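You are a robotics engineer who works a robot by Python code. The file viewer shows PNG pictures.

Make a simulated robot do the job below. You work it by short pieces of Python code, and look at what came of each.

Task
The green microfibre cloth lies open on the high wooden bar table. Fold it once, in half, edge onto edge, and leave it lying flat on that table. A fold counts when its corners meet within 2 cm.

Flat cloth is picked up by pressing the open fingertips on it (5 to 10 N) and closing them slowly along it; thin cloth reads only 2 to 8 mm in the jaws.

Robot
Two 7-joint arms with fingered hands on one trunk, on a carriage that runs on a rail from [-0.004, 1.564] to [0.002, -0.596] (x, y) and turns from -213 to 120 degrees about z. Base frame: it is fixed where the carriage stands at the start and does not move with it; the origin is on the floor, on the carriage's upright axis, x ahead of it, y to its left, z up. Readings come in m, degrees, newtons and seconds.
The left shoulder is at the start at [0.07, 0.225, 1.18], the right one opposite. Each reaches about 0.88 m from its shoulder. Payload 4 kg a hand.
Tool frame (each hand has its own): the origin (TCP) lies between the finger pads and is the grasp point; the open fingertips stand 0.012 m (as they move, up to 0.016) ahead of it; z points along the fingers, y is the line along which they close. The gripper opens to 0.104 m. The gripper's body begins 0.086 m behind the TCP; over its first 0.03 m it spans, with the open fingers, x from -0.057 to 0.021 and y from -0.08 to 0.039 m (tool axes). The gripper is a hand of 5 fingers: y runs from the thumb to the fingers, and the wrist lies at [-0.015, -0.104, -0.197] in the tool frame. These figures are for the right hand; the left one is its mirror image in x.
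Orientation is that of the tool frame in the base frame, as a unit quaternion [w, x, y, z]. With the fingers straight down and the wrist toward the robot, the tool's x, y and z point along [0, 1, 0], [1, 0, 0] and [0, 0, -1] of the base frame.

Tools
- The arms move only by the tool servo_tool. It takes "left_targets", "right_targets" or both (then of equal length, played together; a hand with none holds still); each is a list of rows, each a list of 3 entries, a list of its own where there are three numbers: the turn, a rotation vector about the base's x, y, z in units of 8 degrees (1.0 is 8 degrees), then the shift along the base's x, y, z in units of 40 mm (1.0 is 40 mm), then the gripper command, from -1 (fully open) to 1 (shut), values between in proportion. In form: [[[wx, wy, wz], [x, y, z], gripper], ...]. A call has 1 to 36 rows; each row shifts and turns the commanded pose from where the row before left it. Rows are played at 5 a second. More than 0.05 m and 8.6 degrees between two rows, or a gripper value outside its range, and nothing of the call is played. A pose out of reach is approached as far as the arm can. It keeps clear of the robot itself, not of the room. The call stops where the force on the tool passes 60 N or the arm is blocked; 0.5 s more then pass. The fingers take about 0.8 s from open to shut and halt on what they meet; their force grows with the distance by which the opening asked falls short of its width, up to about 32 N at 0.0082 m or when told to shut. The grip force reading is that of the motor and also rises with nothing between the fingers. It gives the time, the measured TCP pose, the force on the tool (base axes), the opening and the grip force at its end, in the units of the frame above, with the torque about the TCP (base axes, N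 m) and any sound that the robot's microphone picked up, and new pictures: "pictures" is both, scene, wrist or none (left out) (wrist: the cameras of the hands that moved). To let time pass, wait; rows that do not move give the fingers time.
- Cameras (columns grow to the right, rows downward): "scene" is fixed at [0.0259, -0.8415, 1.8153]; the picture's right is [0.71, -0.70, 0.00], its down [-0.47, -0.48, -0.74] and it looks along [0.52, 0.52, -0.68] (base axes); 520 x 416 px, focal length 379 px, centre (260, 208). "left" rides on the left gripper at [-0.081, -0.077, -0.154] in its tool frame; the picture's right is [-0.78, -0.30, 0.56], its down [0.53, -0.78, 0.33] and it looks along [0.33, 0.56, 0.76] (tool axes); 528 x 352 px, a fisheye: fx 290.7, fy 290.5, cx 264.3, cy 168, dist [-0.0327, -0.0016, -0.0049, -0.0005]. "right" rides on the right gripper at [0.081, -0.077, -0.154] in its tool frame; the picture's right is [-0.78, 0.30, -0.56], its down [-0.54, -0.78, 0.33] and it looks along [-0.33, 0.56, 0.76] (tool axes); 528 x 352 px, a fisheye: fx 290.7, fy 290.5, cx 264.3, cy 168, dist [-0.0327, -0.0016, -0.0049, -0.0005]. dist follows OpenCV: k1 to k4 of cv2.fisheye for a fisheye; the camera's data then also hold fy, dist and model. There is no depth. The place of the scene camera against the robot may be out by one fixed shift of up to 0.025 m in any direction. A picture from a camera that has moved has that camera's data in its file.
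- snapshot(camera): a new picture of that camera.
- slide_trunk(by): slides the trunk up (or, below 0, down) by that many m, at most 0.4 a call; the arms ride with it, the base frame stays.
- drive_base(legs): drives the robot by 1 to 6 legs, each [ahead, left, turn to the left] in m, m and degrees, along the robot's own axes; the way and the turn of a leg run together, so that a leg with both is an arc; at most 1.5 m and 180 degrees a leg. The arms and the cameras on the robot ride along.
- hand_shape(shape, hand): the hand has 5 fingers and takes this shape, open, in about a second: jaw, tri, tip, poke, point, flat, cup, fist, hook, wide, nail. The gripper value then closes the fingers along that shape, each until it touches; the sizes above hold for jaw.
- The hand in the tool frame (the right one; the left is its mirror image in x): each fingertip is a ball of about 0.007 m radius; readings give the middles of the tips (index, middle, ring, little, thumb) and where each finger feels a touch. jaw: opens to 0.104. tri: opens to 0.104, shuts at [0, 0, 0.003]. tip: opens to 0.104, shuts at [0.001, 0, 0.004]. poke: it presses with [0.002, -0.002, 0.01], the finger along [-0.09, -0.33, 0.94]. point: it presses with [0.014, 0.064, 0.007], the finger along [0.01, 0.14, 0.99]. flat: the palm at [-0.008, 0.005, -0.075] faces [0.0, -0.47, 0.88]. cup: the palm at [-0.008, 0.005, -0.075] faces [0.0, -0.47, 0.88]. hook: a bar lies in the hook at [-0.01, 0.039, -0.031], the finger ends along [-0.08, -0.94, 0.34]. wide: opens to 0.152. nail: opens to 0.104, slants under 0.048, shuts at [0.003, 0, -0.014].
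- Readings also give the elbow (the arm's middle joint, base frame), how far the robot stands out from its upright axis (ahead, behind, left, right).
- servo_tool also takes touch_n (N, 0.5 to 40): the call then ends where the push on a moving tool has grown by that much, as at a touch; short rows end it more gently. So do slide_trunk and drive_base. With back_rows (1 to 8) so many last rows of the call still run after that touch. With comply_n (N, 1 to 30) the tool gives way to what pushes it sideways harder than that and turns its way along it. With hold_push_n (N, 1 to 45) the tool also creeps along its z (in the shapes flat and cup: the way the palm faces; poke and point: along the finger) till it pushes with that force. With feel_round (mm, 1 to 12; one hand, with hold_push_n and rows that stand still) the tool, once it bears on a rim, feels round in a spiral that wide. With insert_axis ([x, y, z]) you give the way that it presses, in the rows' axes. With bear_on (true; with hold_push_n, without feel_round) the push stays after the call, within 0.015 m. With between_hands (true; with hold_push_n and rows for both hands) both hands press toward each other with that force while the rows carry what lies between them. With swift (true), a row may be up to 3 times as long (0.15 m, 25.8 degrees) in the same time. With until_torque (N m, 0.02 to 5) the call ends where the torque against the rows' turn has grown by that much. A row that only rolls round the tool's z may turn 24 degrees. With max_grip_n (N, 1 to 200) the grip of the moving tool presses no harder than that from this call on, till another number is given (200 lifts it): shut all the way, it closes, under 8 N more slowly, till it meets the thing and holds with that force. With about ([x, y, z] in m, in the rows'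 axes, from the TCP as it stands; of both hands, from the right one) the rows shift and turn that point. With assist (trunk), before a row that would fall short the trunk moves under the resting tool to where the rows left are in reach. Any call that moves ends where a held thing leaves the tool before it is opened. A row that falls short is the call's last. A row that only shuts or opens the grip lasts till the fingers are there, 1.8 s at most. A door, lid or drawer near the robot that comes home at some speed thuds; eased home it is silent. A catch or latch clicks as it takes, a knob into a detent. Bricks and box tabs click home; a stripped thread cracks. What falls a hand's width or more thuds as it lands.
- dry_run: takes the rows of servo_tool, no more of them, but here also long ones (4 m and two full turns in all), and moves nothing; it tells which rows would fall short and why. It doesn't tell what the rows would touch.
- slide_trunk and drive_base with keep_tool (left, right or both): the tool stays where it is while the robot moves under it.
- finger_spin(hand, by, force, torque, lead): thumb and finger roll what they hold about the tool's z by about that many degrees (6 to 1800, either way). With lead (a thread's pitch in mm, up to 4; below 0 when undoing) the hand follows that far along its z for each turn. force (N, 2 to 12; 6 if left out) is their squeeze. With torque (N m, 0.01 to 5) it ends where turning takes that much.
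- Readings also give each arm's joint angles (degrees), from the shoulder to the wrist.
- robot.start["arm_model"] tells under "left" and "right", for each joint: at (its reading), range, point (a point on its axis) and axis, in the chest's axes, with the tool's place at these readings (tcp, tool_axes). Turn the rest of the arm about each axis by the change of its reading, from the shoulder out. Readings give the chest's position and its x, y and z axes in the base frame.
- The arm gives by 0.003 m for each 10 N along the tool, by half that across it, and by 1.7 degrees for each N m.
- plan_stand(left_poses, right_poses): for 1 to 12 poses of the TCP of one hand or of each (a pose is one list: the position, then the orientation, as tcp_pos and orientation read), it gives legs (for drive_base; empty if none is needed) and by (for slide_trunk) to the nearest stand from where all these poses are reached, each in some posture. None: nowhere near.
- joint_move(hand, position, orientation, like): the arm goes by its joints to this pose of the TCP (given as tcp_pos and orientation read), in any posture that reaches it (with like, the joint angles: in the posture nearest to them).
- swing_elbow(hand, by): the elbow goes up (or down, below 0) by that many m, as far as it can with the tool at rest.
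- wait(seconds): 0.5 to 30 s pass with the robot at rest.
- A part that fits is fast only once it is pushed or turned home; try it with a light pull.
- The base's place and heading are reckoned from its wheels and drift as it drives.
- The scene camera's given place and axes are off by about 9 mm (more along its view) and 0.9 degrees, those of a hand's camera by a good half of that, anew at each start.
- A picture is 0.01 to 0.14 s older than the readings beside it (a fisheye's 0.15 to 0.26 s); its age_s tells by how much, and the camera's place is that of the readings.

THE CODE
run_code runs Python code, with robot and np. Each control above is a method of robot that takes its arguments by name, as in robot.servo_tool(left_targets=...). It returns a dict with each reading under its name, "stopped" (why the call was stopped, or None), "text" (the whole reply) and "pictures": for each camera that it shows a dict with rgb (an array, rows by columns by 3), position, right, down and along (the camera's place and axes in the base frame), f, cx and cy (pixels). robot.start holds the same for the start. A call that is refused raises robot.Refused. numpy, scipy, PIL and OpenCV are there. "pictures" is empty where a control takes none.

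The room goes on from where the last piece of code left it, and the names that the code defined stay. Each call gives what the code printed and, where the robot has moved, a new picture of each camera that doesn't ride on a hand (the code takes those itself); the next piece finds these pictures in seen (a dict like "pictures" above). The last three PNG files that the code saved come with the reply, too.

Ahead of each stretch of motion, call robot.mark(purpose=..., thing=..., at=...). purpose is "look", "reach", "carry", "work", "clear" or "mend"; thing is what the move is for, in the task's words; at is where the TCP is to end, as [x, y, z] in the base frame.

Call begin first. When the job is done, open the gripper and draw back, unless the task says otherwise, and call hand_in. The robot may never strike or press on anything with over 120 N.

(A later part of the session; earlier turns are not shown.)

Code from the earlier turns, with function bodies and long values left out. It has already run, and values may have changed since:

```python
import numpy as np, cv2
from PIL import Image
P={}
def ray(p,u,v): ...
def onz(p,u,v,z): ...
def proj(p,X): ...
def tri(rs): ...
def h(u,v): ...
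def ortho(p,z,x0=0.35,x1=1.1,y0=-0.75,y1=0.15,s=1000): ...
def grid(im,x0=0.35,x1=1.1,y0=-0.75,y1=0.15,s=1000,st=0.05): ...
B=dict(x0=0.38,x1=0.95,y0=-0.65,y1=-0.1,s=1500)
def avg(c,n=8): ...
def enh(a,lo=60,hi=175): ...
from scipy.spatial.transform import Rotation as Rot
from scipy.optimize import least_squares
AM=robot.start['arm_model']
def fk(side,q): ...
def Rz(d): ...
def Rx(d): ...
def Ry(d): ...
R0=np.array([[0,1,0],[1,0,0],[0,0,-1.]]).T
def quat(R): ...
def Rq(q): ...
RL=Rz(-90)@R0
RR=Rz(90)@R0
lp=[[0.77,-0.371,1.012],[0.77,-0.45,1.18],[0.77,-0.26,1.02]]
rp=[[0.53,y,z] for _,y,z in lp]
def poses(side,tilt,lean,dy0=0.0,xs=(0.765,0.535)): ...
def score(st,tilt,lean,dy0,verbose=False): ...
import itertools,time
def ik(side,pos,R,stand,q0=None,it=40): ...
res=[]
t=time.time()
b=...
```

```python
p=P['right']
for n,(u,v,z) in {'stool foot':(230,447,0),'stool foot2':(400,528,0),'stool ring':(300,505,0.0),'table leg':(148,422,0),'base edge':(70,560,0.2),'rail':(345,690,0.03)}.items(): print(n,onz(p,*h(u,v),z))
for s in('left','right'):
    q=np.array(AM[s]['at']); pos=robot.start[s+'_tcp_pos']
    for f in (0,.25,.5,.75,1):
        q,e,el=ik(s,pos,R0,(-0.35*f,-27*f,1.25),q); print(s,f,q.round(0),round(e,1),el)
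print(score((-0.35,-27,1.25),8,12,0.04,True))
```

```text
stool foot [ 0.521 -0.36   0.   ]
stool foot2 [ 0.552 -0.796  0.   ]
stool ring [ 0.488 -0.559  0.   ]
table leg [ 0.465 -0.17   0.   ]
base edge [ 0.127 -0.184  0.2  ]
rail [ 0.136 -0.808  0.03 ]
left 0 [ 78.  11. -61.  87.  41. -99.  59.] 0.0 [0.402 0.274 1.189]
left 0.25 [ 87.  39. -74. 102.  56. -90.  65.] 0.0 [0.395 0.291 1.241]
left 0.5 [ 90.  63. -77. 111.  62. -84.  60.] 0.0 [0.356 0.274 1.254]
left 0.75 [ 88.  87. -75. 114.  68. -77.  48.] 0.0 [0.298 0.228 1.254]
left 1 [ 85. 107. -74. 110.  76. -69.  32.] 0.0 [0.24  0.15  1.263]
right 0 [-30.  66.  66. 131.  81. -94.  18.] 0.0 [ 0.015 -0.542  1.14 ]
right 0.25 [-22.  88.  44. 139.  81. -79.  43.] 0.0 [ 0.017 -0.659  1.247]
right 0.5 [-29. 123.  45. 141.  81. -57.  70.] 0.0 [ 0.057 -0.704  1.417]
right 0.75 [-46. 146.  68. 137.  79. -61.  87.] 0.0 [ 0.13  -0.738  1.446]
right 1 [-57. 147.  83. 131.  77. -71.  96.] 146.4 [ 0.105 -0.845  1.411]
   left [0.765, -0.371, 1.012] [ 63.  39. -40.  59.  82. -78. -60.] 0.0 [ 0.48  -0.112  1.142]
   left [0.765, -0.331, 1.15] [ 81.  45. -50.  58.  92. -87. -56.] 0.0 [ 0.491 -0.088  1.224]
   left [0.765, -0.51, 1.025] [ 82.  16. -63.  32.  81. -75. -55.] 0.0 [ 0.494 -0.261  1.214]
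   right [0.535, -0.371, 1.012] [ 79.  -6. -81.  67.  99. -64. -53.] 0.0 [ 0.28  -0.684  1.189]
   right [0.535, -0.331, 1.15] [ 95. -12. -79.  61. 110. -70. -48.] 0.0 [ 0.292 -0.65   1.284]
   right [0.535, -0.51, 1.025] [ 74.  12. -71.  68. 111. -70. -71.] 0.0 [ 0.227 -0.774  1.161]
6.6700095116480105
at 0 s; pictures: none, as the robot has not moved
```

```python
def show(r,keys=('clock','stopped','left_tcp_pos','left_orientation','left_force','left_moment','left_grip_width','left_finger_force','left_joint angles','right_tcp_pos','right_orientation','right_force','right_moment','right_grip_width','right_finger_force','right_joint angles','robot x, y, heading','chest position')):
    for k in keys:
        if k in r: print(k,r[k])
robot.mark(purpose='reach',thing='green microfibre cloth',at=[0.765,-0.371,1.012])
r=robot.slide_trunk(by=0.07); print(r['stopped'])
r=robot.drive_base(legs=[[0,-0.35,-27]]); print(r['text'])
last=r
for c in ['left','right']:
    P[c+'1']=robot.snapshot(camera=c)['pictures'][c]
    im=Image.fromarray(P[c+'1']['rgb']); im.resize((im.width*2,im.height*2),Image.LANCZOS).save(f'{c}1.png')
```

```text
None
clock: 4.4
left_tcp_pos: [0.5532, -0.6319, 1.1955]
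left_orientation: [0.0, 0.854, 0.52, 0.0]
left_force: [0.3, -0.3, -0.3]
left_moment: [0.0, 0.02, 0.03]
left_grip_width: 0.1037
left_finger_force: 0.1
left_shape: jaw
left_fingertips: [[-0.0056, 0.0582, 0.003], [0.0116, 0.0586, 0.0051], [0.0272, 0.0596, 0.0003], [0.0429, 0.0571, -0.0185], [-0.0001, -0.0592, 0.0017]]
left_joint angles: [71.7, -4.2, -34.2, 83.2, 17.2, -113.9, 38.2]
left_elbow: [0.4401, -0.3521, 1.1611]
right_tcp_pos: [0.1136, -0.8975, 1.213]
right_orientation: [0.0, 0.854, 0.52, 0.0]
right_force: [0.1, 0.6, 0.1]
right_moment: [0.02, 0.01, -0.03]
right_grip_width: 0.1036
right_finger_force: 0.1
right_shape: jaw
right_fingertips: [[0.0061, 0.058, 0.0031], [-0.0111, 0.0588, 0.0044], [-0.0276, 0.0597, 0.0006], [-0.0424, 0.0572, -0.0191], [-0.0005, -0.0591, 0.0025]]
right_joint angles: [0.5, 70.7, 51.0, 125.7, 84.6, -109.3, 21.2]
right_elbow: [-0.179, -0.8671, 1.1542]
trunk travel left (down, up): [-0.746, 0.194]
robot x, y, heading: [0.0005, -0.3391, -27.4]
stands out: [0.701, 1.091, 1.941, 0.62]
chest position: [0.0006, -0.3387, 1.2504]
chest axes: [[0.8885, -0.4589, 0.0002], [0.4589, 0.8885, -0.0005], [0.0, 0.0005, 1.0]]
at 4 s; pictures: scene, left1.png, right1.png
```

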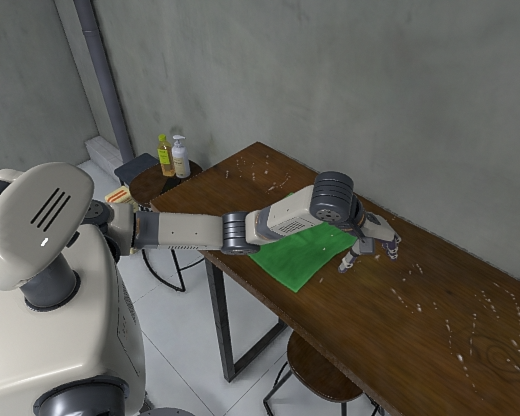

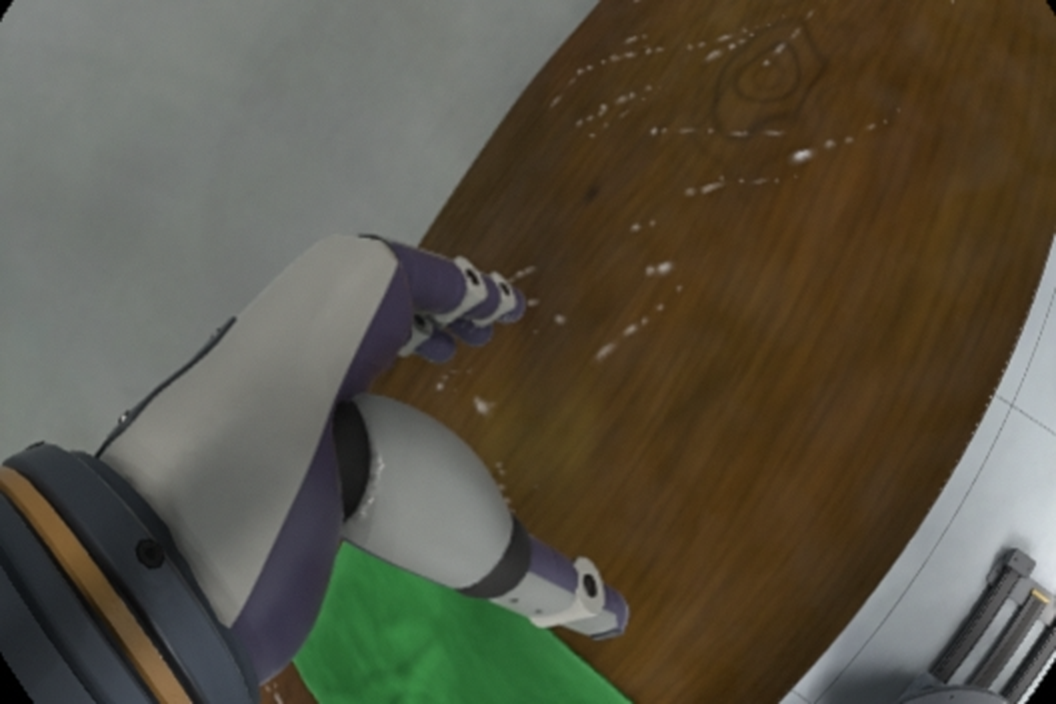

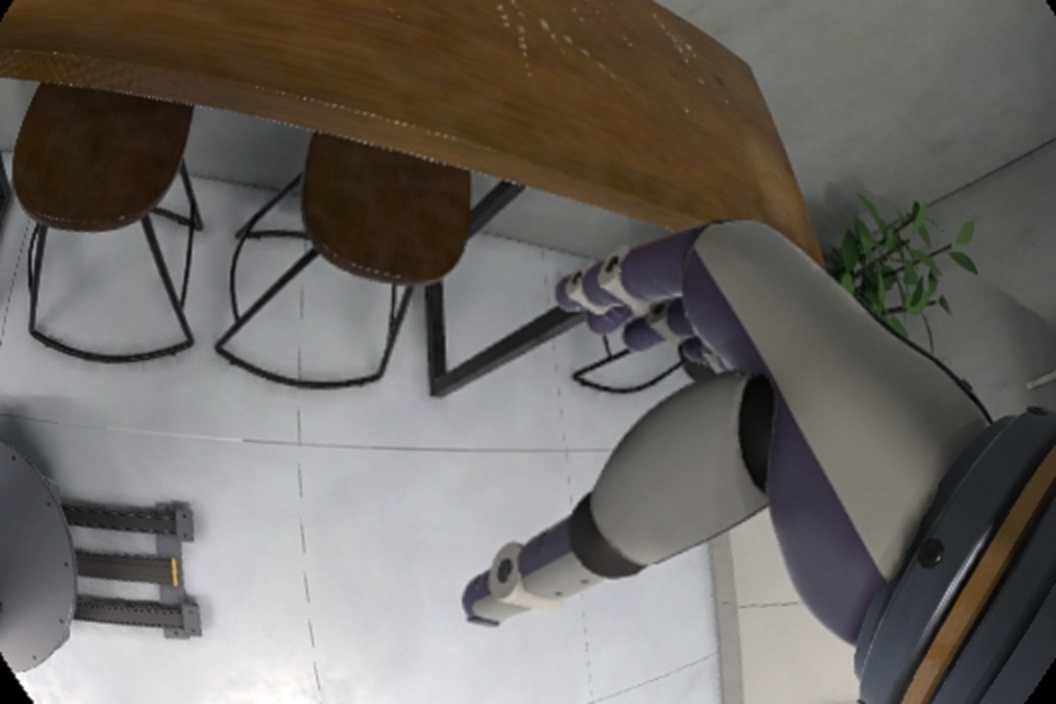

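```python
def cur(r,s): return np.array(r[s+'_tcp_pos'],float),Rq(r[s+'_orientation'])
def rows_from(p0,R0_,seq):
    rows=[];p=p0;R=R0_
    for pn,Rn,g in seq:
        w=np.degrees(Rot.from_matrix(Rn@R.T).as_rotvec())/8
        rows.append([[float(a) for a in w],[float(a) for a in (np.array(pn)-p)/0.04],float(g)]); p=np.array(pn);R=Rn
    return rows
def ease(n,ramp=0.25):
    t=(np.arange(n)+.5)/n; v=np.minimum(1,np.minimum(t,1-t)/ramp+0.1); s=np.cumsum(v); return s/s[-1]
def line(p0,Ra,p1,Rb,g0,g1,n,bump=np.zeros(3)):
    rv=Rot.from_matrix(Rb@Ra.T).as_rotvec()
    return [(p0+(np.array(p1)-p0)*s+bump*4*s*(1-s),Rot.from_rotvec(rv*s).as_matrix()@Ra,g0+(g1-g0)*s) for s in ease(n)]
G0=-0.06
GL=Ry(-8)@RL; GR=Ry(-8)@RR
pl,Rl=cur(last,'left'); pr,Rr=cur(last,'right')
n=20
sl=line(pl,Rl,[0.765,-0.371,1.065],GL,-1,G0,n,np.array([0.01,0,0.02]))
sr=line(pr,Rr,[0.535,-0.371,1.065],GR,-1,G0,n,np.array([0.04,-0.04,0.02]))
Lr=rows_from(pl,Rl,sl); Rrw=rows_from(pr,Rr,sr)
print(max(np.linalg.norm(r[1])*40 for r in Rrw),max(np.linalg.norm(r[0])*8 for r in Rrw))
print([round(float(np.linalg.norm(a[0]-b[0])),2) for a,b in zip(sl,sr)])
print(robot.dry_run(left_targets=Lr,right_targets=Rrw)['text'])
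# with the rest of the job
def rest(x,R): return [(np.array([x,-0.371,1.012]),R,G0),(np.array([x,-0.335,1.15]),R,1),(np.array([x,-0.42,1.11]),Rx(5)@R,1),(np.array([x,-0.51,1.025]),Rx(12)@R,1)]
print(robot.dry_run(left_targets=rows_from(pl,Rl,sl+rest(0.765,GL)),right_targets=rows_from(pr,Rr,sr+rest(0.535,GR)))['text'])
```

```text
46.06852954091866 7.343467477547658
[0.51, 0.5, 0.49, 0.47, 0.45, 0.43, 0.41, 0.39, 0.37, 0.35, 0.33, 0.31, 0.29, 0.28, 0.26, 0.25, 0.24, 0.23, 0.23, 0.23]
right hand would fall short: row 14, 15, 16, 17, 18, 19, 20 (row 14: joint 1, 2 at its end (1 is at the shoulder); short by 0.035 m and 6.0 degrees; the last pose is in reach with the trunk moved by 0.1 m; with assist the robot looks for a place from which the rows are in reach)
left fingertips at the last pose, as now bent (base frame): [[0.759, -0.429, 1.062], [0.776, -0.43, 1.063], [0.793, -0.431, 1.069], [0.805, -0.428, 1.09], [0.765, -0.312, 1.064]]
right fingertips at the last pose, as now bent (base frame): [[0.53, -0.313, 1.061], [0.547, -0.312, 1.062], [0.563, -0.312, 1.069], [0.575, -0.314, 1.089], [0.536, -0.43, 1.063]]
right hand would fall short: row 14, 15, 16, 17, 18, 19, 20, 21, 22, 23, 24 (row 14: joint 1, 2 at its end (1 is at the shoulder); short by 0.035 m and 6.0 degrees; the last pose is in reach with the trunk moved by 0.05 m; with assist the robot looks for a place from which the rows are in reach)
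left fingertips at the last pose, as now bent (base frame): [[0.759, -0.566, 1.01], [0.776, -0.567, 1.011], [0.793, -0.57, 1.017], [0.805, -0.571, 1.038], [0.765, -0.452, 1.036]]
right fingertips at the last pose, as now bent (base frame): [[0.53, -0.453, 1.033], [0.547, -0.452, 1.035], [0.563, -0.453, 1.041], [0.575, -0.46, 1.061], [0.536, -0.568, 1.011]]
at 4 s; pictures: scene
```

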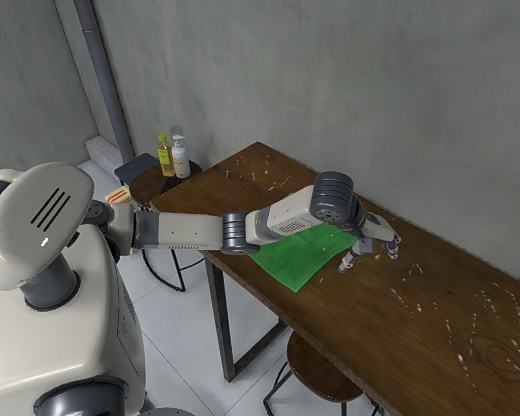

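```python
ST=(-0.339,-27.3,1.2504)
q=np.array(last['right_joint angles'])
for p_,R_,g in sr[1::2]:
    q,e,el=ik('right',p_,R_,ST,q,it=12); print(p_,q.round(0),round(e,1),el)
def line2(p0,Ra,p1,Rb,g0,g1,n,bump=np.zeros(3),pw=1.0):
    rv=Rot.from_matrix(Rb@Ra.T).as_rotvec()
    return [(p0+(np.array(p1)-p0)*s+np.array(bump)*4*s*(1-s),Rot.from_rotvec(rv*s**pw).as_matrix()@Ra,g0+(g1-g0)*s) for s in ease(n)]
for bump,pw in [([0.1,-0.08,0.0],1),([0.12,-0.1,0.02],1.5),([0.05,0.0,0.0],2),([0.15,-0.12,0.02],1),([0,0,0],1)]:
    s_=line2(pr,Rr,[0.535,-0.371,1.065],GR,-1,G0,26,bump,pw)
    print(bump,pw,robot.dry_run(right_targets=rows_from(pr,Rr,s_))['text'].split('\n')[0])
```

```text
[ 0.135 -0.884  1.21 ] [  -5.   75.   51.  127.   88. -102.   22.] 0.0 [-0.189 -0.869  1.175]
[ 0.184 -0.849  1.203] [ -7.  83.  44. 128.  92. -88.  21.] 0.0 [-0.187 -0.877  1.22 ]
[ 0.249 -0.796  1.191] [-12. 100.  34. 128. 100. -64.  16.] 0.0 [-0.166 -0.881  1.318]
[ 0.309 -0.738  1.176] [-25. 118.  38. 125. 109. -45.   7.] 0.0 [-0.101 -0.872  1.398]
[ 0.364 -0.674  1.159] [-39. 131.  48. 120. 115. -36.  -4.] 0.0 [-0.015 -0.864  1.422]
[ 0.414 -0.606  1.139] [-52. 142.  58. 112. 120. -35. -15.] 0.0 [ 0.071 -0.849  1.412]
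[ 0.46  -0.533  1.117] [-65. 147.  69. 102. 121. -39. -27.] 60.6 [ 0.121 -0.846  1.371]
[ 0.5   -0.454  1.092] [-66. 147.  72.  94. 127. -40. -41.] 193.8 [ 0.124 -0.846  1.365]
[ 0.525 -0.397  1.073] [-66. 147.  71.  90. 132. -40. -52.] 284.5 [ 0.124 -0.847  1.365]
[ 0.535 -0.371  1.065] [-66. 147.  71.  89. 134. -40. -56.] 322.5 [ 0.124 -0.847  1.365]
[0.1, -0.08, 0.0] 1 right hand would fall short: row 17, 18, 19, 20, 21, 22, 23, 24, 25, 26 (row 17: joint 1, 2 at its end (1 is at the shoulder); short by 0.023 m and 4.0 degrees; the last pose is in reach with the trunk moved by 0.1 m; with assist the robot looks for a place from which the rows are in reach)
[0.12, -0.1, 0.02] 1.5 right hand would fall short: row 17, 18, 19, 20, 21, 22, 23, 24, 25, 26 (row 17: joint 1, 2 at its end (1 is at the shoulder); short by 0.022 m and 4.0 degrees; the last pose is in reach with the trunk moved by 0.1 m; with assist the robot looks for a place from which the rows are in reach)
[0.05, 0.0, 0.0] 2 right hand would fall short: row 17, 18, 19, 20, 21, 22, 23, 24, 25, 26 (row 17: joint 1, 2 at its end (1 is at the shoulder); short by 0.033 m and 8.0 degrees; the last pose is in reach with the trunk moved by 0.1 m; with assist the robot looks for a place from which the rows are in reach)
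[0.15, -0.12, 0.02] 1 right hand would fall short: row 16, 17, 18, 19, 20, 21, 22, 23, 24, 25 (row 16: joint 1, 2 at its end (1 is at the shoulder); short by 0.021 m and 3.0 degrees; the last pose is in reach with the trunk moved by 0.1 m; with assist the robot looks for a place from which the rows are in reach)
[0, 0, 0] 1 right hand would fall short: row 18, 19, 20, 21, 22, 23, 24, 25, 26 (row 18: joint 1, 2 at its end (1 is at the shoulder); short by 0.029 m and 5.0 degrees; the last pose is in reach with the trunk moved by 0.1 m; with assist the robot looks for a place from which the rows are in reach)
at 4 s; pictures: scene
```

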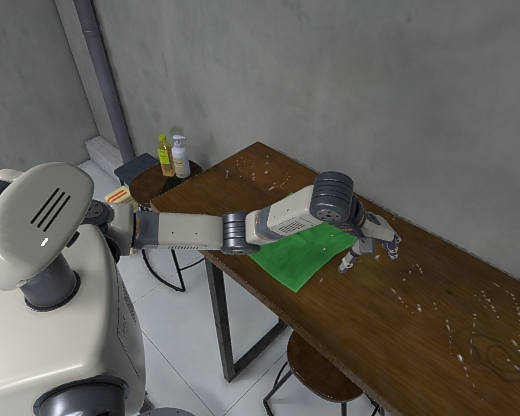

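```python
def world(side,q,st=ST):
    y,hd,zc=st; Rc=Rz(hd); c=np.array([0,y,zc]); t,R,pts=fk(side,q); return Rc@t+c,Rc@R,pts@Rc.T+c
q0=np.array(last['right_joint angles'])
q1,e,el=ik('right',[0.535,-0.371,1.065],GR,ST,np.array([79,-6,-81,67,99,-64,-53.])); print(q1,e,el)
seq=[]
for s in np.linspace(0,1,11):
    t,R,pts=world('right',q0+(q1-q0)*s); print(round(s,1),t,R[:,2],'elbow',pts[3],'wrist',pts[5])
seq=[(*world('right',q0+(q1-q0)*s)[:2],G0) for s in ease(26)]
print(robot.dry_run(right_targets=rows_from(pr,Rr,seq))['text'])
```

```text
[ 84.392  -4.99  -79.419  67.376 103.215 -67.505 -51.806] 4.941739743737033e-13 [ 0.28  -0.681  1.221]
0.0 [ 0.113 -0.898  1.212] [-0.001  0.001 -1.   ] elbow [-0.179 -0.867  1.153] wrist [ 0.013 -0.863  1.41 ]
0.1 [ 0.154 -0.893  1.174] [ 0.046  0.16  -0.986] elbow [-0.149 -0.863  1.112] wrist [ 0.041 -0.908  1.366]
0.2 [ 0.209 -0.874  1.142] [ 0.078  0.297 -0.952] elbow [-0.107 -0.858  1.079] wrist [ 0.089 -0.936  1.32 ]
0.3 [ 0.274 -0.837  1.12 ] [ 0.086  0.405 -0.91 ] elbow [-0.056 -0.851  1.057] wrist [ 0.156 -0.941  1.28 ]
0.4 [ 0.341 -0.783  1.11 ] [ 0.07   0.477 -0.876] elbow [ 0.002 -0.841  1.047] wrist [ 0.235 -0.92   1.252]
0.5 [ 0.402 -0.714  1.108] [ 0.037  0.508 -0.86 ] elbow [ 0.062 -0.827  1.051] wrist [ 0.317 -0.874  1.239]
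0.6 [ 0.451 -0.634  1.111] [ 0.001  0.494 -0.869] elbow [ 0.121 -0.809  1.068] wrist [ 0.391 -0.807  1.24 ]
0.7 [ 0.486 -0.55   1.112] [-0.022  0.433 -0.901] elbow [ 0.174 -0.785  1.096] wrist [ 0.45  -0.724  1.248]
0.8 [ 0.507 -0.472  1.105] [-0.014  0.326 -0.945] elbow [ 0.22  -0.755  1.133] wrist [ 0.49  -0.635  1.257]
0.9 [ 0.521 -0.41   1.088] [ 0.037  0.178 -0.983] elbow [ 0.256 -0.721  1.176] wrist [ 0.512 -0.549  1.263]
1.0 [ 0.535 -0.371  1.065] [ 0.139  0.    -0.99 ] elbow [ 0.28  -0.681  1.221] wrist [ 0.522 -0.476  1.262]
right hand would fall short: row 19, 20, 21, 22, 23, 24, 25, 26 (row 19: the arm would meet the other arm; short by 0.034 m and 5.0 degrees; the last pose is in reach with the trunk moved by 0.1 m; with assist the robot looks for a place from which the rows are in reach)
right fingertips at the last pose, as now bent (base frame): [[0.53, -0.314, 1.061], [0.547, -0.313, 1.062], [0.563, -0.313, 1.068], [0.576, -0.315, 1.089], [0.536, -0.431, 1.063]]
at 4 s; pictures: scene
```

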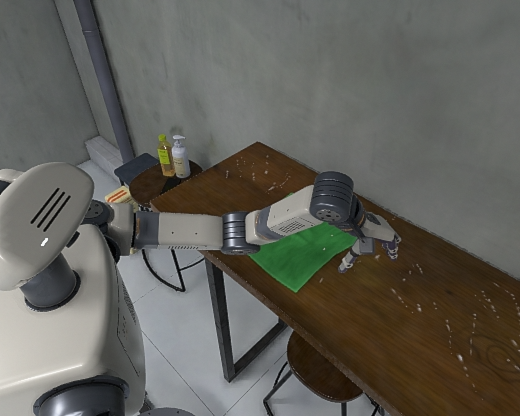

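```python
n=22
gs=-1+(G0+1)*ease(n)
sr=[(*world('right',q0+(q1-q0)*s)[:2],g) for s,g in zip(ease(n),gs)]
sl=line(pl,Rl,[0.765,-0.371,1.065],GL,-1,G0,n,np.array([0.01,0,0.02]))
Lr=rows_from(pl,Rl,sl); Rrw=rows_from(pr,Rr,sr)
print(max(np.linalg.norm(r[1])*40 for r in Rrw),max(np.linalg.norm(r[0])*8 for r in Rrw))
print(robot.dry_run(left_targets=Lr,right_targets=Rrw)['text'])
print(robot.dry_run(left_targets=rows_from(pl,Rl,sl+rest(0.765,GL)),right_targets=rows_from(pr,Rr,sr+rest(0.535,GR)))['text'])
```

```text
53.88496649491096 8.095292086104307
every row is in reach
left fingertips at the last pose, as now bent (base frame): [[0.759, -0.429, 1.062], [0.776, -0.43, 1.063], [0.793, -0.431, 1.069], [0.805, -0.428, 1.09], [0.765, -0.312, 1.064]]
right fingertips at the last pose, as now bent (base frame): [[0.53, -0.313, 1.061], [0.547, -0.312, 1.063], [0.563, -0.312, 1.069], [0.575, -0.314, 1.09], [0.536, -0.43, 1.063]]
every row is in reach
left fingertips at the last pose, as now bent (base frame): [[0.759, -0.566, 1.01], [0.776, -0.567, 1.011], [0.793, -0.57, 1.017], [0.805, -0.571, 1.038], [0.765, -0.452, 1.036]]
right fingertips at the last pose, as now bent (base frame): [[0.53, -0.453, 1.033], [0.547, -0.452, 1.035], [0.563, -0.454, 1.041], [0.575, -0.46, 1.061], [0.536, -0.568, 1.011]]
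at 4 s; pictures: scene
```

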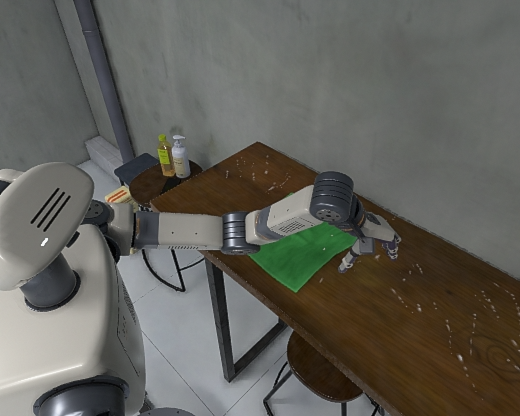

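```python
n=25
gs=-1+(G0+1)*ease(n)
sr=[(*world('right',q0+(q1-q0)*s)[:2],g) for s,g in zip(ease(n),gs)]
sl=line(pl,Rl,[0.765,-0.371,1.065],GL,-1,G0,n,np.array([0.01,0,0.02]))
Lr=rows_from(pl,Rl,sl); Rrw=rows_from(pr,Rr,sr)
d=robot.dry_run(left_targets=Lr,right_targets=Rrw)['text']; print(d.split('\n')[0])
assert d.startswith('every')
robot.mark(purpose='reach',thing='green microfibre cloth',at=[0.765,-0.371,1.065])
last=r=robot.servo_tool(left_targets=Lr,right_targets=Rrw); print(r['text'])
def snaps(tag,cams=('left','right'),n=1):
    for c in cams:
        p=avg(c,n); p['rgb']=np.clip(p['rgb']+.5,0,255).astype(np.uint8); P[c+tag]=p
        im=Image.fromarray(p['rgb']); im.resize((im.width*2,im.height*2),Image.LANCZOS).save(f'{c}{tag}.png')
snaps('2',n=2)
```

```text
every row is in reach
clock: 9.9
left_tcp_pos: [0.7652, -0.3711, 1.0666]
left_orientation: [0.002, 0.998, 0.0, 0.07]
left_force: [-0.8, -0.9, -0.6]
left_moment: [0.0, -0.03, -0.01]
left_grip_width: 0.055
left_finger_force: 0.0
left_shape: jaw
left_fingertips: [[-0.0057, 0.0343, 0.0043], [0.0111, 0.0354, 0.0035], [0.027, 0.0357, -0.0002], [0.0424, 0.0375, -0.0127], [0.0004, -0.0363, 0.003]]
left_joint angles: [65.3, 35.1, -29.6, 59.2, 73.6, -86.9, -57.0]
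left_elbow: [0.4886, -0.1281, 1.1482]
right_tcp_pos: [0.5353, -0.3689, 1.0642]
right_orientation: [0.07, 0.0, 0.998, -0.001]
right_force: [-0.1, 0.4, 0.1]
right_moment: [-0.02, 0.0, 0.03]
right_grip_width: 0.0554
right_finger_force: 0.0
right_shape: jaw
right_fingertips: [[0.0061, 0.0336, 0.0044], [-0.0115, 0.0351, 0.0038], [-0.0276, 0.0363, -0.0001], [-0.0421, 0.0383, -0.012], [-0.0003, -0.0363, 0.0031]]
right_joint angles: [77.2, -7.1, -68.7, 67.4, 91.4, -75.2, -50.7]
right_elbow: [0.2791, -0.6677, 1.1831]
left joints allow a turn about the tool's z of: [30.0, -110.0]
right joints allow a turn about the tool's z of: [130.0, -30.0]
trunk travel left (down, up): [-0.746, 0.194]
robot x, y, heading: [0.0006, -0.3391, -27.4]
stands out: [0.757, 1.091, 1.941, 0.482]
chest position: [0.0028, -0.3382, 1.2514]
chest axes: [[0.8885, -0.4589, -0.0001], [0.4589, 0.8885, -0.0001], [0.0001, 0.0, 1.0]]
at 10 s; pictures: scene, left2.png, right2.png
```

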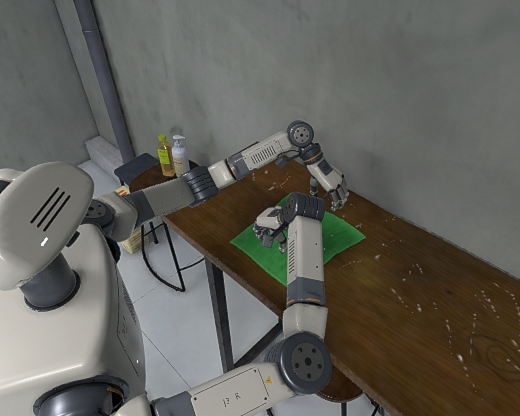

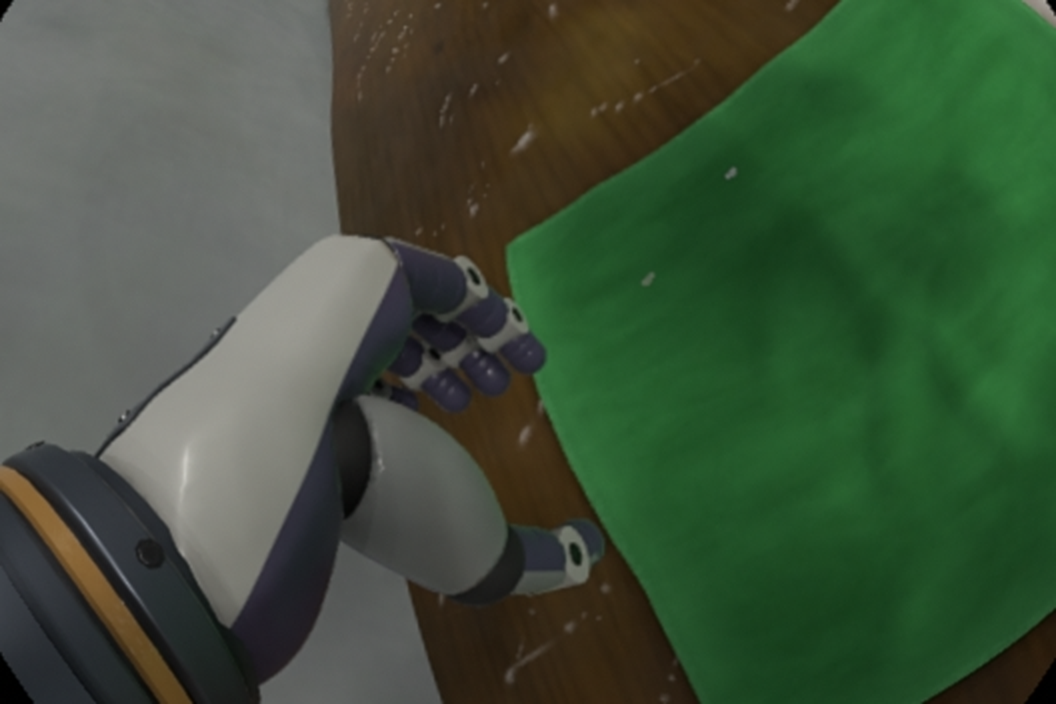

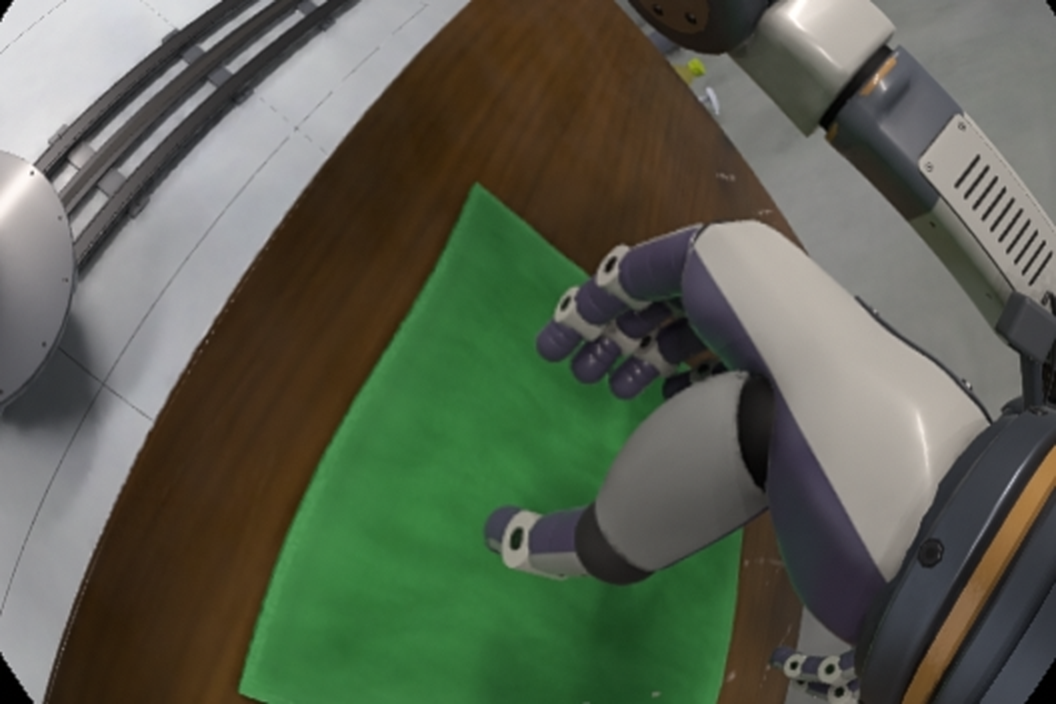

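```python
def tips(r,s):
    p,R=cur(r,s); return np.array(r[s+'_fingertips'])@R.T+p
R2=last
for s in('left','right'):
    print(s,(proj(P[s+'2'],tips(last,s))*2+.5).round(0))
    Image.fromarray(grid(ortho(P[s+'2'],1.002,**B),**B)).save(f'o_{s}.png')
ims=[]
for s,box in (('left',(200,140,330,310)),('right',(220,130,350,300))):
    im=cv2.resize(P[s+'2']['rgb'][box[1]:box[3],box[0]:box[2]],None,fx=5,fy=5,interpolation=cv2.INTER_CUBIC)
    for u,v in proj(P[s+'2'],tips(last,s)): cv2.circle(im,(int((u-box[0]+.5)*5),int((v-box[1]+.5)*5)),int(0.007/0.19*290*5),(255,255,0),1)
    ims.append(im)
Image.fromarray(np.hstack(ims)).save('tips.png')
```

```text
left [[523. 354.]
 [485. 375.]
 [448. 393.]
 [395. 400.]
 [572. 545.]]
right [[536. 355.]
 [574. 376.]
 [612. 392.]
 [661. 398.]
 [488. 541.]]
at 10 s; pictures: o_left.png, o_right.png, tips.png
```

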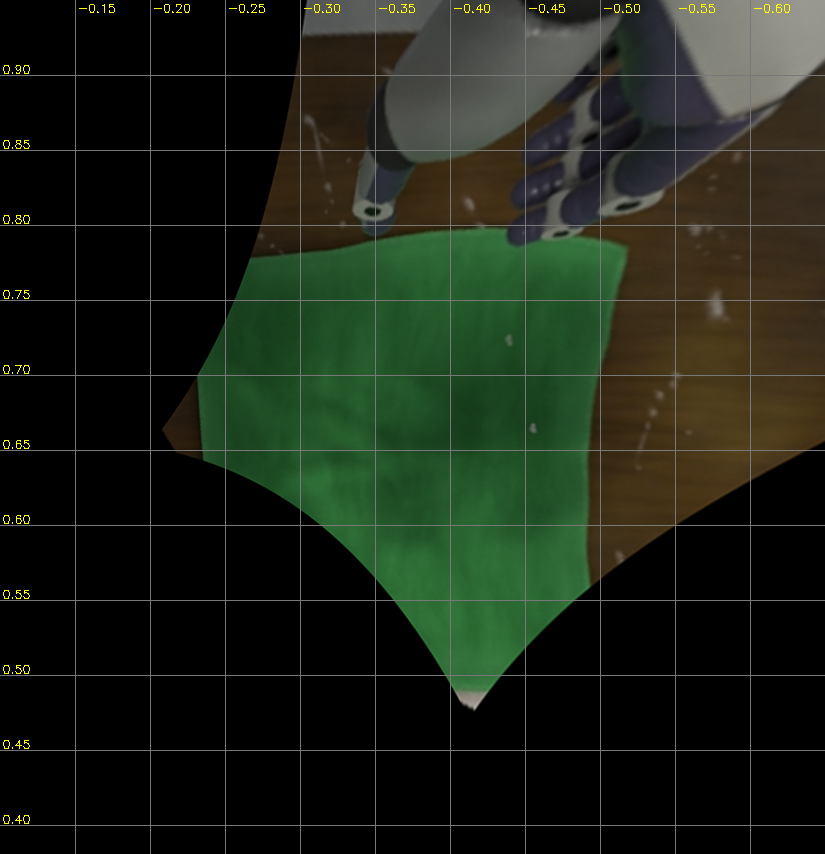

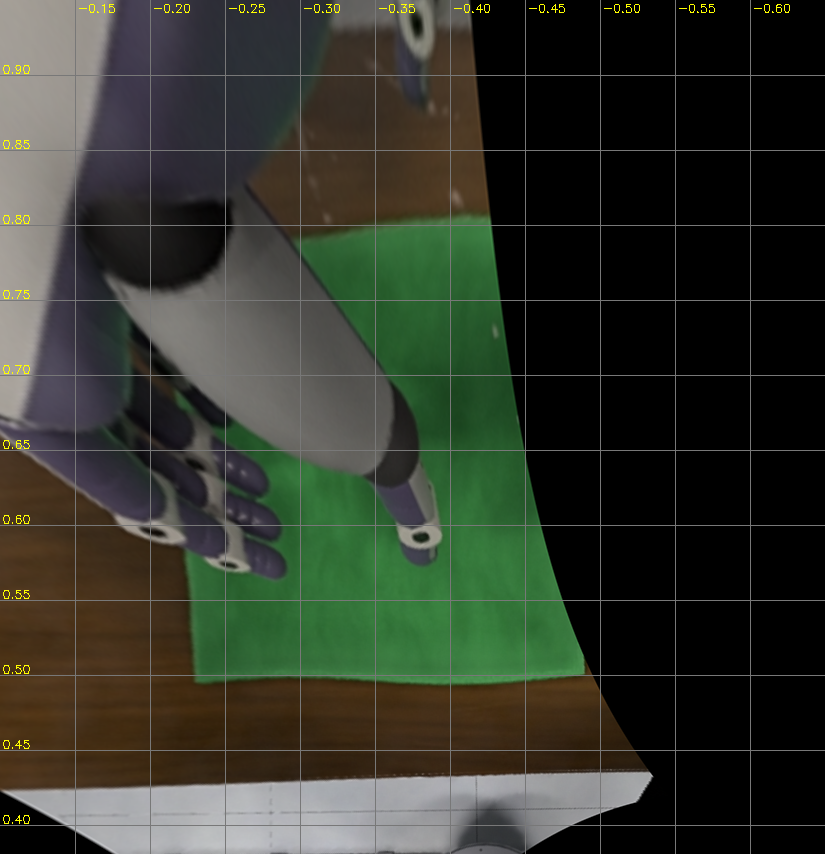

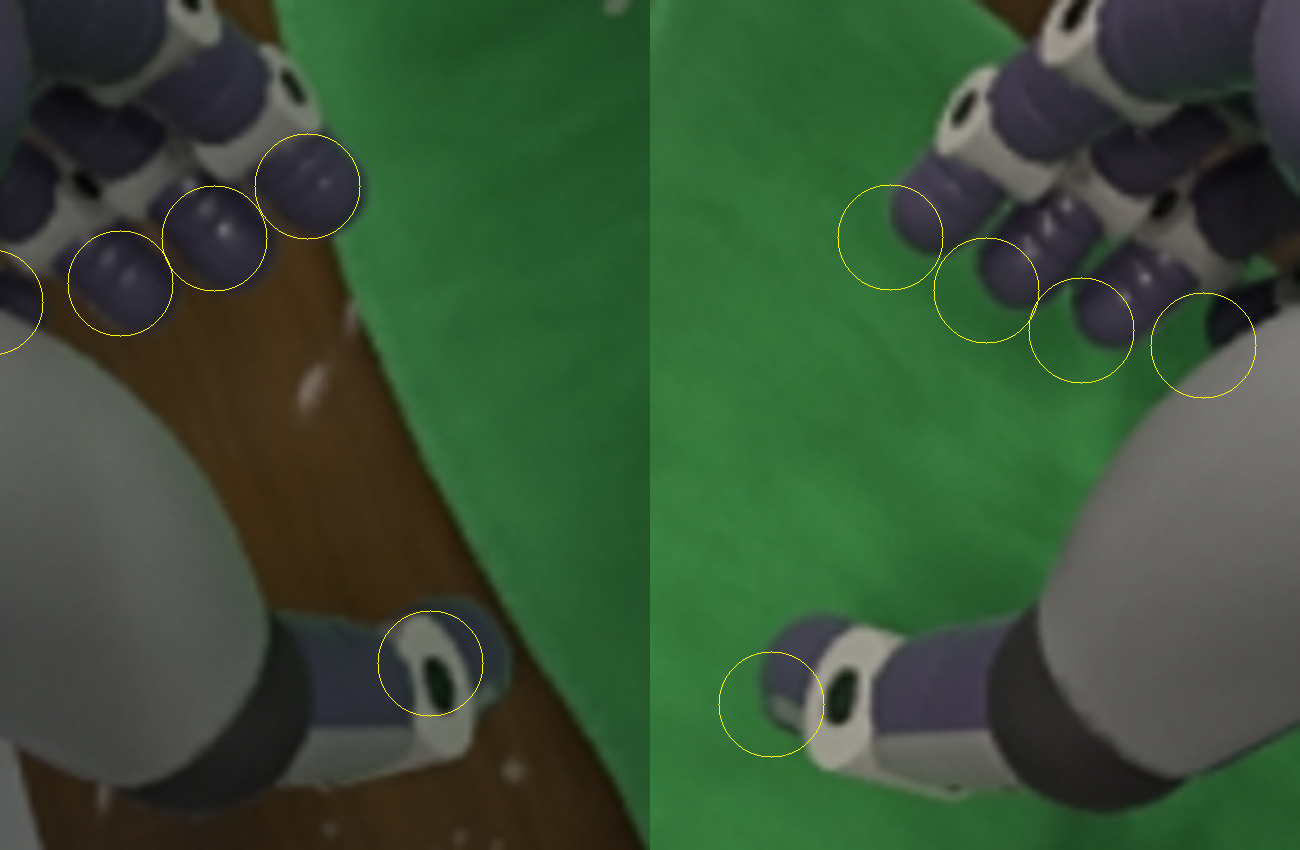

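```python
obs={'FL':[('scene',584.5,385.5),('left',834,71)],
'FR':[('scene',732,474.5),('right',634,120),('left2',506,247)],
'NR':[('scene',592,585),('right',538,327),('right2',240,692)],
'NL':[('scene',461,484),('right',224,117),('right2',476,182)],
'sA':[('scene',648.3,497.5),('right',558,147),('left2',731,173)],
'sB':[('scene',663.7,471),('right',561,103),('left2',648,279),('right2',656,694)],
's2':[('scene',754,514),('right',670,182),('left2',524,141),('left1',483,406)],
'tab':[('scene',516,283),('left',428,207)],
's3':[('scene',533,345),('left',647,170)],
's4':[('scene',642,560),('left2',792,4)],
's5':[('scene',687.7,431.7),('left2',524,435),('right',564,45),('right2',733,674)]}
tipobs={'left':{0:(316,192),1:(224,246),2:(125,290),4:(455,652)},'right':{0:(288,207),1:(376,263),2:(468,305),4:(170,672)}}
org={'left':(200,140),'right':(220,130)}
def corr(p,d):
    M=np.stack([p['right'],p['down'],p['along']],1); q=dict(p)
    q['position']=p['position']+M@d[:3]; M2=M@Rot.from_rotvec(d[3:6]).as_matrix()
    q['right'],q['down'],q['along']=M2.T; return q
names=list(obs)
def unpack(x): return {'scene':x[0:6],'left':x[6:12],'right':x[12:18]},x[18:21],x[21],x[22:].reshape(-1,2)
def fun(x):
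    D,dr,zt,XY=unpack(x); res=[]
    for k,xy in zip(names,XY):
        X=np.array([*xy,zt+(0.002 if k in('FL','FR','NR','NL') else 0)])
        for c,u,v in obs[k]:
            b=c.rstrip('0123456789'); Xc=X
            if c==b: Xc=Rz(np.degrees(dr[2]))@(X-[0,-0.34,0])+[dr[0],dr[1]-0.34,0]
            res+=list((proj(corr(P[c],D[b]),Xc)[0]-h(u,v))/0.8)
    for s in tipobs:
        T=tips(R2,s); pp=proj(corr(P[s+'2'],D[s]),T)
        for i,(u,v) in tipobs[s].items(): res+=list((pp[i]-[u/5-.5+org[s][0],v/5-.5+org[s][1]])/1.5)
    res+=list(D['scene']/[.012,.012,.015,.012,.012,.012])+list(D['left']/[.003,.003,.004,.006,.006,.006])+list(D['right']/[.003,.003,.004,.006,.006,.006])+list(dr/[.003,.006,.006])
    return np.array(res)
x0=np.r_[np.zeros(21),1.0,np.array([onz(P[obs[k][0][0]],*h(*obs[k][0][1:]),1.0)[:2] for k in names]).ravel()]
s=least_squares(fun,x0); D,dr,zt,XY=unpack(s.x); sd=np.sqrt(np.diag(np.linalg.inv(s.jac.T@s.jac)))
np.set_printoptions(precision=4)
print(D,dr,zt,sd[21]); print(np.round(s.fun,1))
C=dict(zip(names,XY))
for k,e in zip(names,sd[22:].reshape(-1,2)): print(k,C[k],e)
print('mid near',(C['NL']+C['NR'])/2,'mid far',(C['FL']+C['FR'])/2)
```

```text
{'scene': array([-0.0026, -0.0121, -0.0025, -0.0023,  0.003 ,  0.0106]), 'left': array([-0.0011, -0.0007, -0.0031, -0.0023, -0.0016,  0.0058]), 'right': array([-0.0072,  0.0023, -0.0041, -0.0081,  0.0058,  0.0042])} [-0.0009  0.0014  0.0002] 1.0018303471264907 0.0012028010156507581
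[ 0.5  0.4 -0.1  0.3  0.2  0.5  0.3 -0.1  0.2  0.3 -0.3 -0.2  0.9  0.1  0.1 -0.4 -1.1 -0.1 -0.6 -0.6 -0.5  1.1 -0.   0.6 -0.1  0.8 -0.   0.5  0.5  0.1 -0.
 -0.2  0.3  0.3 -0.2  0.3  0.4  0.2  1.2 -0.6  0.  -0.6 -0.8  0.7 -0.3  0.2 -0.1 -0.2  0.5 -0.1  0.   0.2  0.1 -1.6 -0.  -0.7 -0.5  0.   0.3  0.2 -0.2 -0.1
  0.3  1.   0.3 -0.5  0.3 -0.9  1.1 -0.7 -1.6  0.6 -1.   0.4 -0.4 -0.2 -0.3 -0.6  0.6 -0.7 -0.2 -1.  -0.2 -0.2  0.3  0.9 -0.4 -0.2 -0.8 -0.4 -0.3  1.  -2.4
  0.8 -1.  -1.3  1.   0.7 -0.3  0.2  0. ]
FL [ 0.7864 -0.2284] [0.0022 0.0023]
FR [ 0.7855 -0.5165] [0.0013 0.0014]
NR [ 0.4952 -0.4949] [0.0009 0.0011]
NL [ 0.4919 -0.2428] [0.0012 0.0014]
sA [ 0.6647 -0.4553] [0.0012 0.0011]
sB [ 0.724  -0.4395] [0.0011 0.0009]
s2 [ 0.746  -0.5795] [0.0011 0.0013]
tab [0.9274 0.0787] [0.0034 0.0026]
s3 [ 0.8094 -0.0862] [0.0023 0.0021]
s4 [ 0.5764 -0.5138] [0.0016 0.0017]
s5 [ 0.8167 -0.4131] [0.0012 0.001 ]
mid near [ 0.4935 -0.3688] mid far [ 0.7859 -0.3724]
at 10 s; pictures: none, as the robot has not moved
```

```python
pl,Rl=cur(last,'left'); pr,Rr=cur(last,'right')
GL2=Rx(-1.2)@GL; GR2=Rx(1.2)@GR
tl=np.array([0.765,-0.3727,1.022]); tr=np.array([0.523,-0.3695,1.022])
robot.mark(purpose='reach',thing='green microfibre cloth',at=[0.765,-0.372,1.015])
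r=robot.servo_tool(left_targets=rows_from(pl,Rl,line(pl,Rl,tl,GL2,G0,G0,5)),right_targets=rows_from(pr,Rr,line(pr,Rr,tr,GR2,G0,G0,5))); show(r,('stopped','left_tcp_pos','right_tcp_pos','left_force','right_force'))
Z=[0,0,0]
last=r=robot.servo_tool(left_targets=[[Z,Z,G0]]*6,right_targets=[[Z,Z,G0]]*6,hold_push_n=7); print(r['text'])
print(tips(r,'left'),tips(r,'right'))
snaps('3')
```

```text
stopped None
left_tcp_pos [0.7648, -0.3725, 1.0213]
right_tcp_pos [0.5241, -0.3714, 1.0237]
left_force [-0.4, 0.4, -0.3]
right_force [0.1, 0.1, 0.0]
clock: 13.2
left_tcp_pos: [0.7657, -0.3727, 1.0133]
left_orientation: [0.01, 0.997, 0.001, 0.072]
left_force: [-1.7, 0.9, 7.5]
left_mean force: [-0.32, 0.22, 3.04]
left_moment: [-0.03, 0.03, -0.04]
left_grip_width: 0.0552
left_finger_force: 0.2
left_shape: jaw
left_fingertips: [[-0.0057, 0.0343, 0.0043], [0.0111, 0.0354, 0.0035], [0.027, 0.0357, -0.0002], [0.0424, 0.0375, -0.0127], [0.0004, -0.0363, 0.003]]
left_joint angles: [59.9, 34.6, -28.9, 58.2, 73.7, -81.8, -60.5]
left_elbow: [0.4807, -0.1217, 1.1226]
right_tcp_pos: [0.524, -0.3705, 1.0132]
right_orientation: [0.072, 0.0, 0.997, 0.009]
right_force: [-0.7, -0.1, 7.7]
right_mean force: [-0.37, -0.17, 2.65]
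right_moment: [-0.25, 0.02, -0.05]
right_grip_width: 0.0554
right_finger_force: 0.0
right_shape: jaw
right_fingertips: [[0.0061, 0.0336, 0.0044], [-0.0115, 0.0351, 0.0038], [-0.0276, 0.0363, -0.0001], [-0.0421, 0.0383, -0.012], [-0.0003, -0.0363, 0.0031]]
right_joint angles: [77.3, -3.2, -79.4, 70.7, 97.7, -64.9, -52.2]
right_elbow: [0.2698, -0.6902, 1.1791]
left joints allow a turn about the tool's z of: [30.0, -120.0]
right joints allow a turn about the tool's z of: [140.0, -40.0]
trunk travel left (down, up): [-0.746, 0.194]
robot x, y, heading: [0.0006, -0.3391, -27.4]
stands out: [0.758, 1.091, 1.941, 0.482]
chest position: [0.0001, -0.338, 1.2492]
chest axes: [[0.8885, -0.4589, 0.0019], [0.4589, 0.8885, 0.0006], [-0.0019, 0.0003, 1.0]]
[[ 0.7607 -0.4071  1.0089]
 [ 0.7772 -0.4081  1.0121]
 [ 0.7924 -0.4083  1.0181]
 [ 0.8059 -0.4098  1.0327]
 [ 0.7665 -0.3365  1.0097]] [[ 0.5186 -0.3368  1.0086]
 [ 0.5359 -0.3354  1.0117]
 [ 0.5513 -0.3342  1.0179]
 [ 0.5639 -0.3325  1.0318]
 [ 0.5248 -0.4067  1.0095]]
at 13 s; pictures: scene, left3.png, right3.png
```

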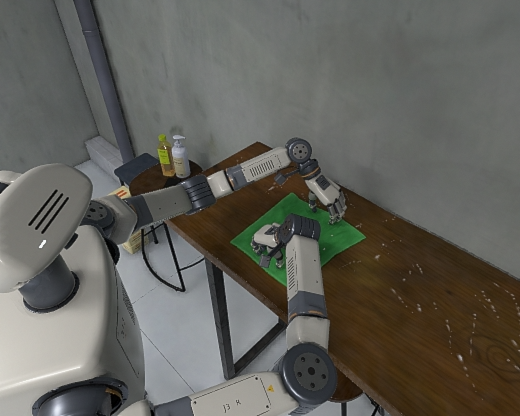

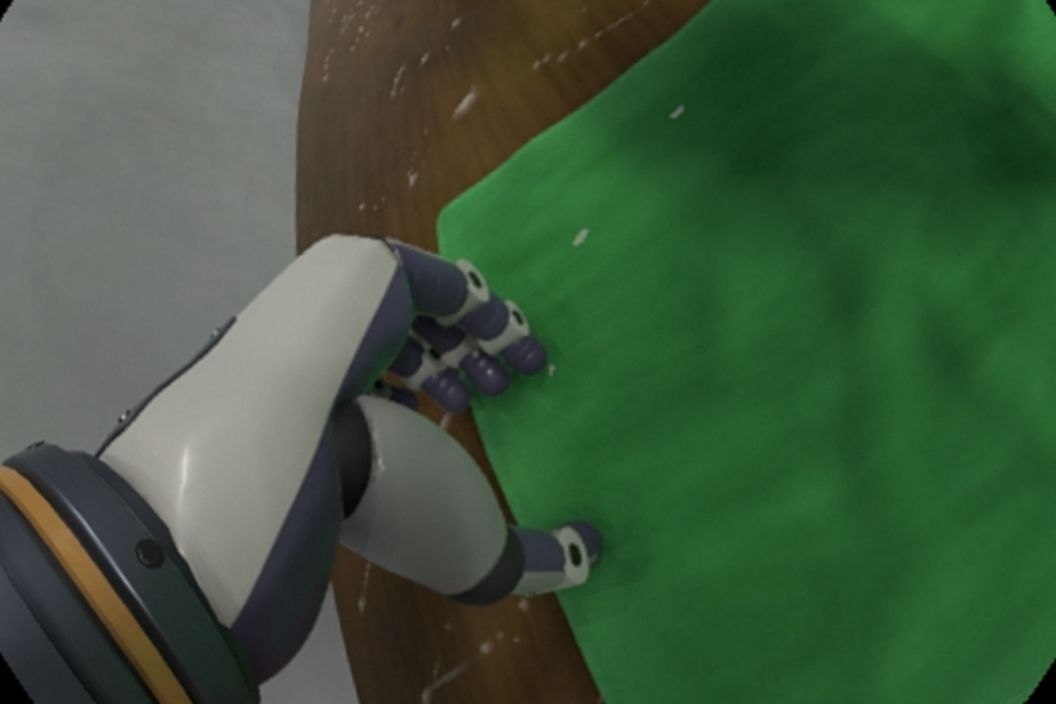

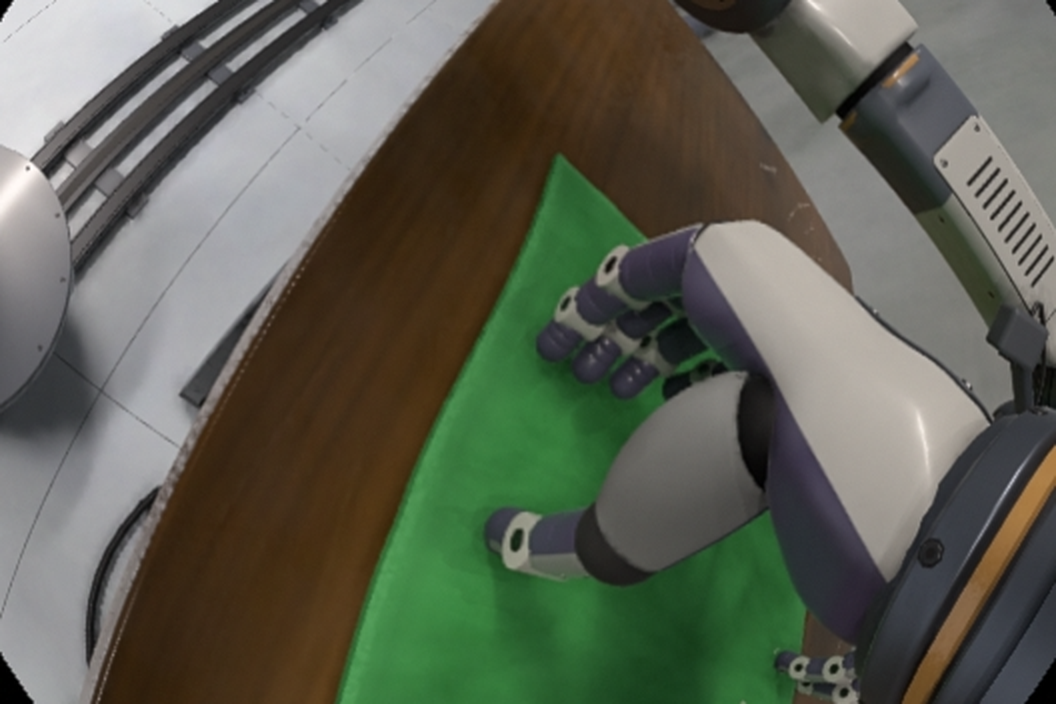

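```python
robot.mark(purpose='work',thing='green microfibre cloth',at=[0.524,-0.370,1.013])
last=r=robot.servo_tool(left_targets=[[Z,Z,G0]]*4,right_targets=[[[-0.7/8,0,0],Z,G0]]+[[Z,Z,G0]]*3,hold_push_n=7)
show(r,('stopped','left_tcp_pos','right_tcp_pos','left_force','right_force','left_moment','right_moment','right_orientation'))
print([l for l in r['text'].split('\n') if 'touch' in l or 'feel' in l])
```

```text
stopped None
left_tcp_pos [0.7661, -0.3728, 1.0131]
right_tcp_pos [0.5241, -0.3707, 1.0129]
left_force [1.4, 1.7, 7.4]
right_force [-0.6, -0.9, 6.5]
left_moment [-0.03, 0.03, -0.09]
right_moment [-0.1, 0.03, 0.02]
right_orientation [0.071, 0.0, 0.997, 0.005]
[]
at 15 s; pictures: scene
```

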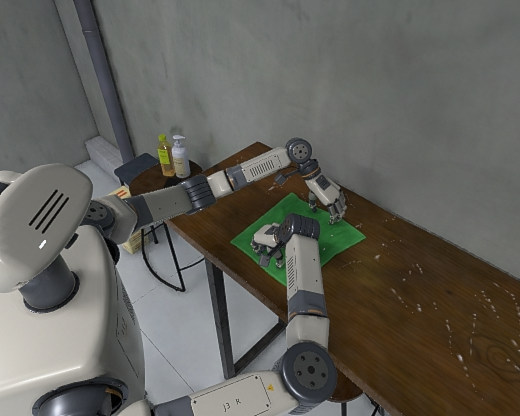

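```python
robot.mark(purpose='work',thing='green microfibre cloth',at=[0.766,-0.373,1.013])
rows=[[Z,Z,float(g)] for g in np.linspace(G0,0.45,7)[1:]]
last=r=robot.servo_tool(left_targets=rows,right_targets=rows,hold_push_n=7)
KEYS=('clock','stopped','left_tcp_pos','right_tcp_pos','left_force','right_force','left_moment','right_moment','left_grip_width','right_grip_width','left_finger_force','right_finger_force')
show(r,KEYS); print(tips(r,'left'),tips(r,'right'))
snaps('4',('left','right','scene'))
def cc(n): return corr(P[n],D[n.rstrip('0123456789')])
```

```text
clock 18.3
stopped None
left_tcp_pos [0.7653, -0.3728, 1.0135]
right_tcp_pos [0.5232, -0.37, 1.0124]
left_force [0.3, 0.1, 9.1]
right_force [-0.6, 0.9, 8.0]
left_moment [-0.01, -0.02, -0.03]
right_moment [-0.06, -0.04, 0.01]
left_grip_width 0.0295
right_grip_width 0.0296
left_finger_force 0.1
right_finger_force 0.1
[[ 0.7597 -0.395   1.0092]
 [ 0.7773 -0.3936  1.0117]
 [ 0.7928 -0.3942  1.018 ]
 [ 0.8065 -0.3965  1.0326]
 [ 0.7664 -0.3503  1.0105]] [[ 0.5182 -0.3451  1.008 ]
 [ 0.5343 -0.3491  1.0104]
 [ 0.5505 -0.3487  1.0168]
 [ 0.5643 -0.3462  1.0305]
 [ 0.5249 -0.3941  1.0094]]
at 18 s; pictures: scene, left4.png, right4.png, scene4.png
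```

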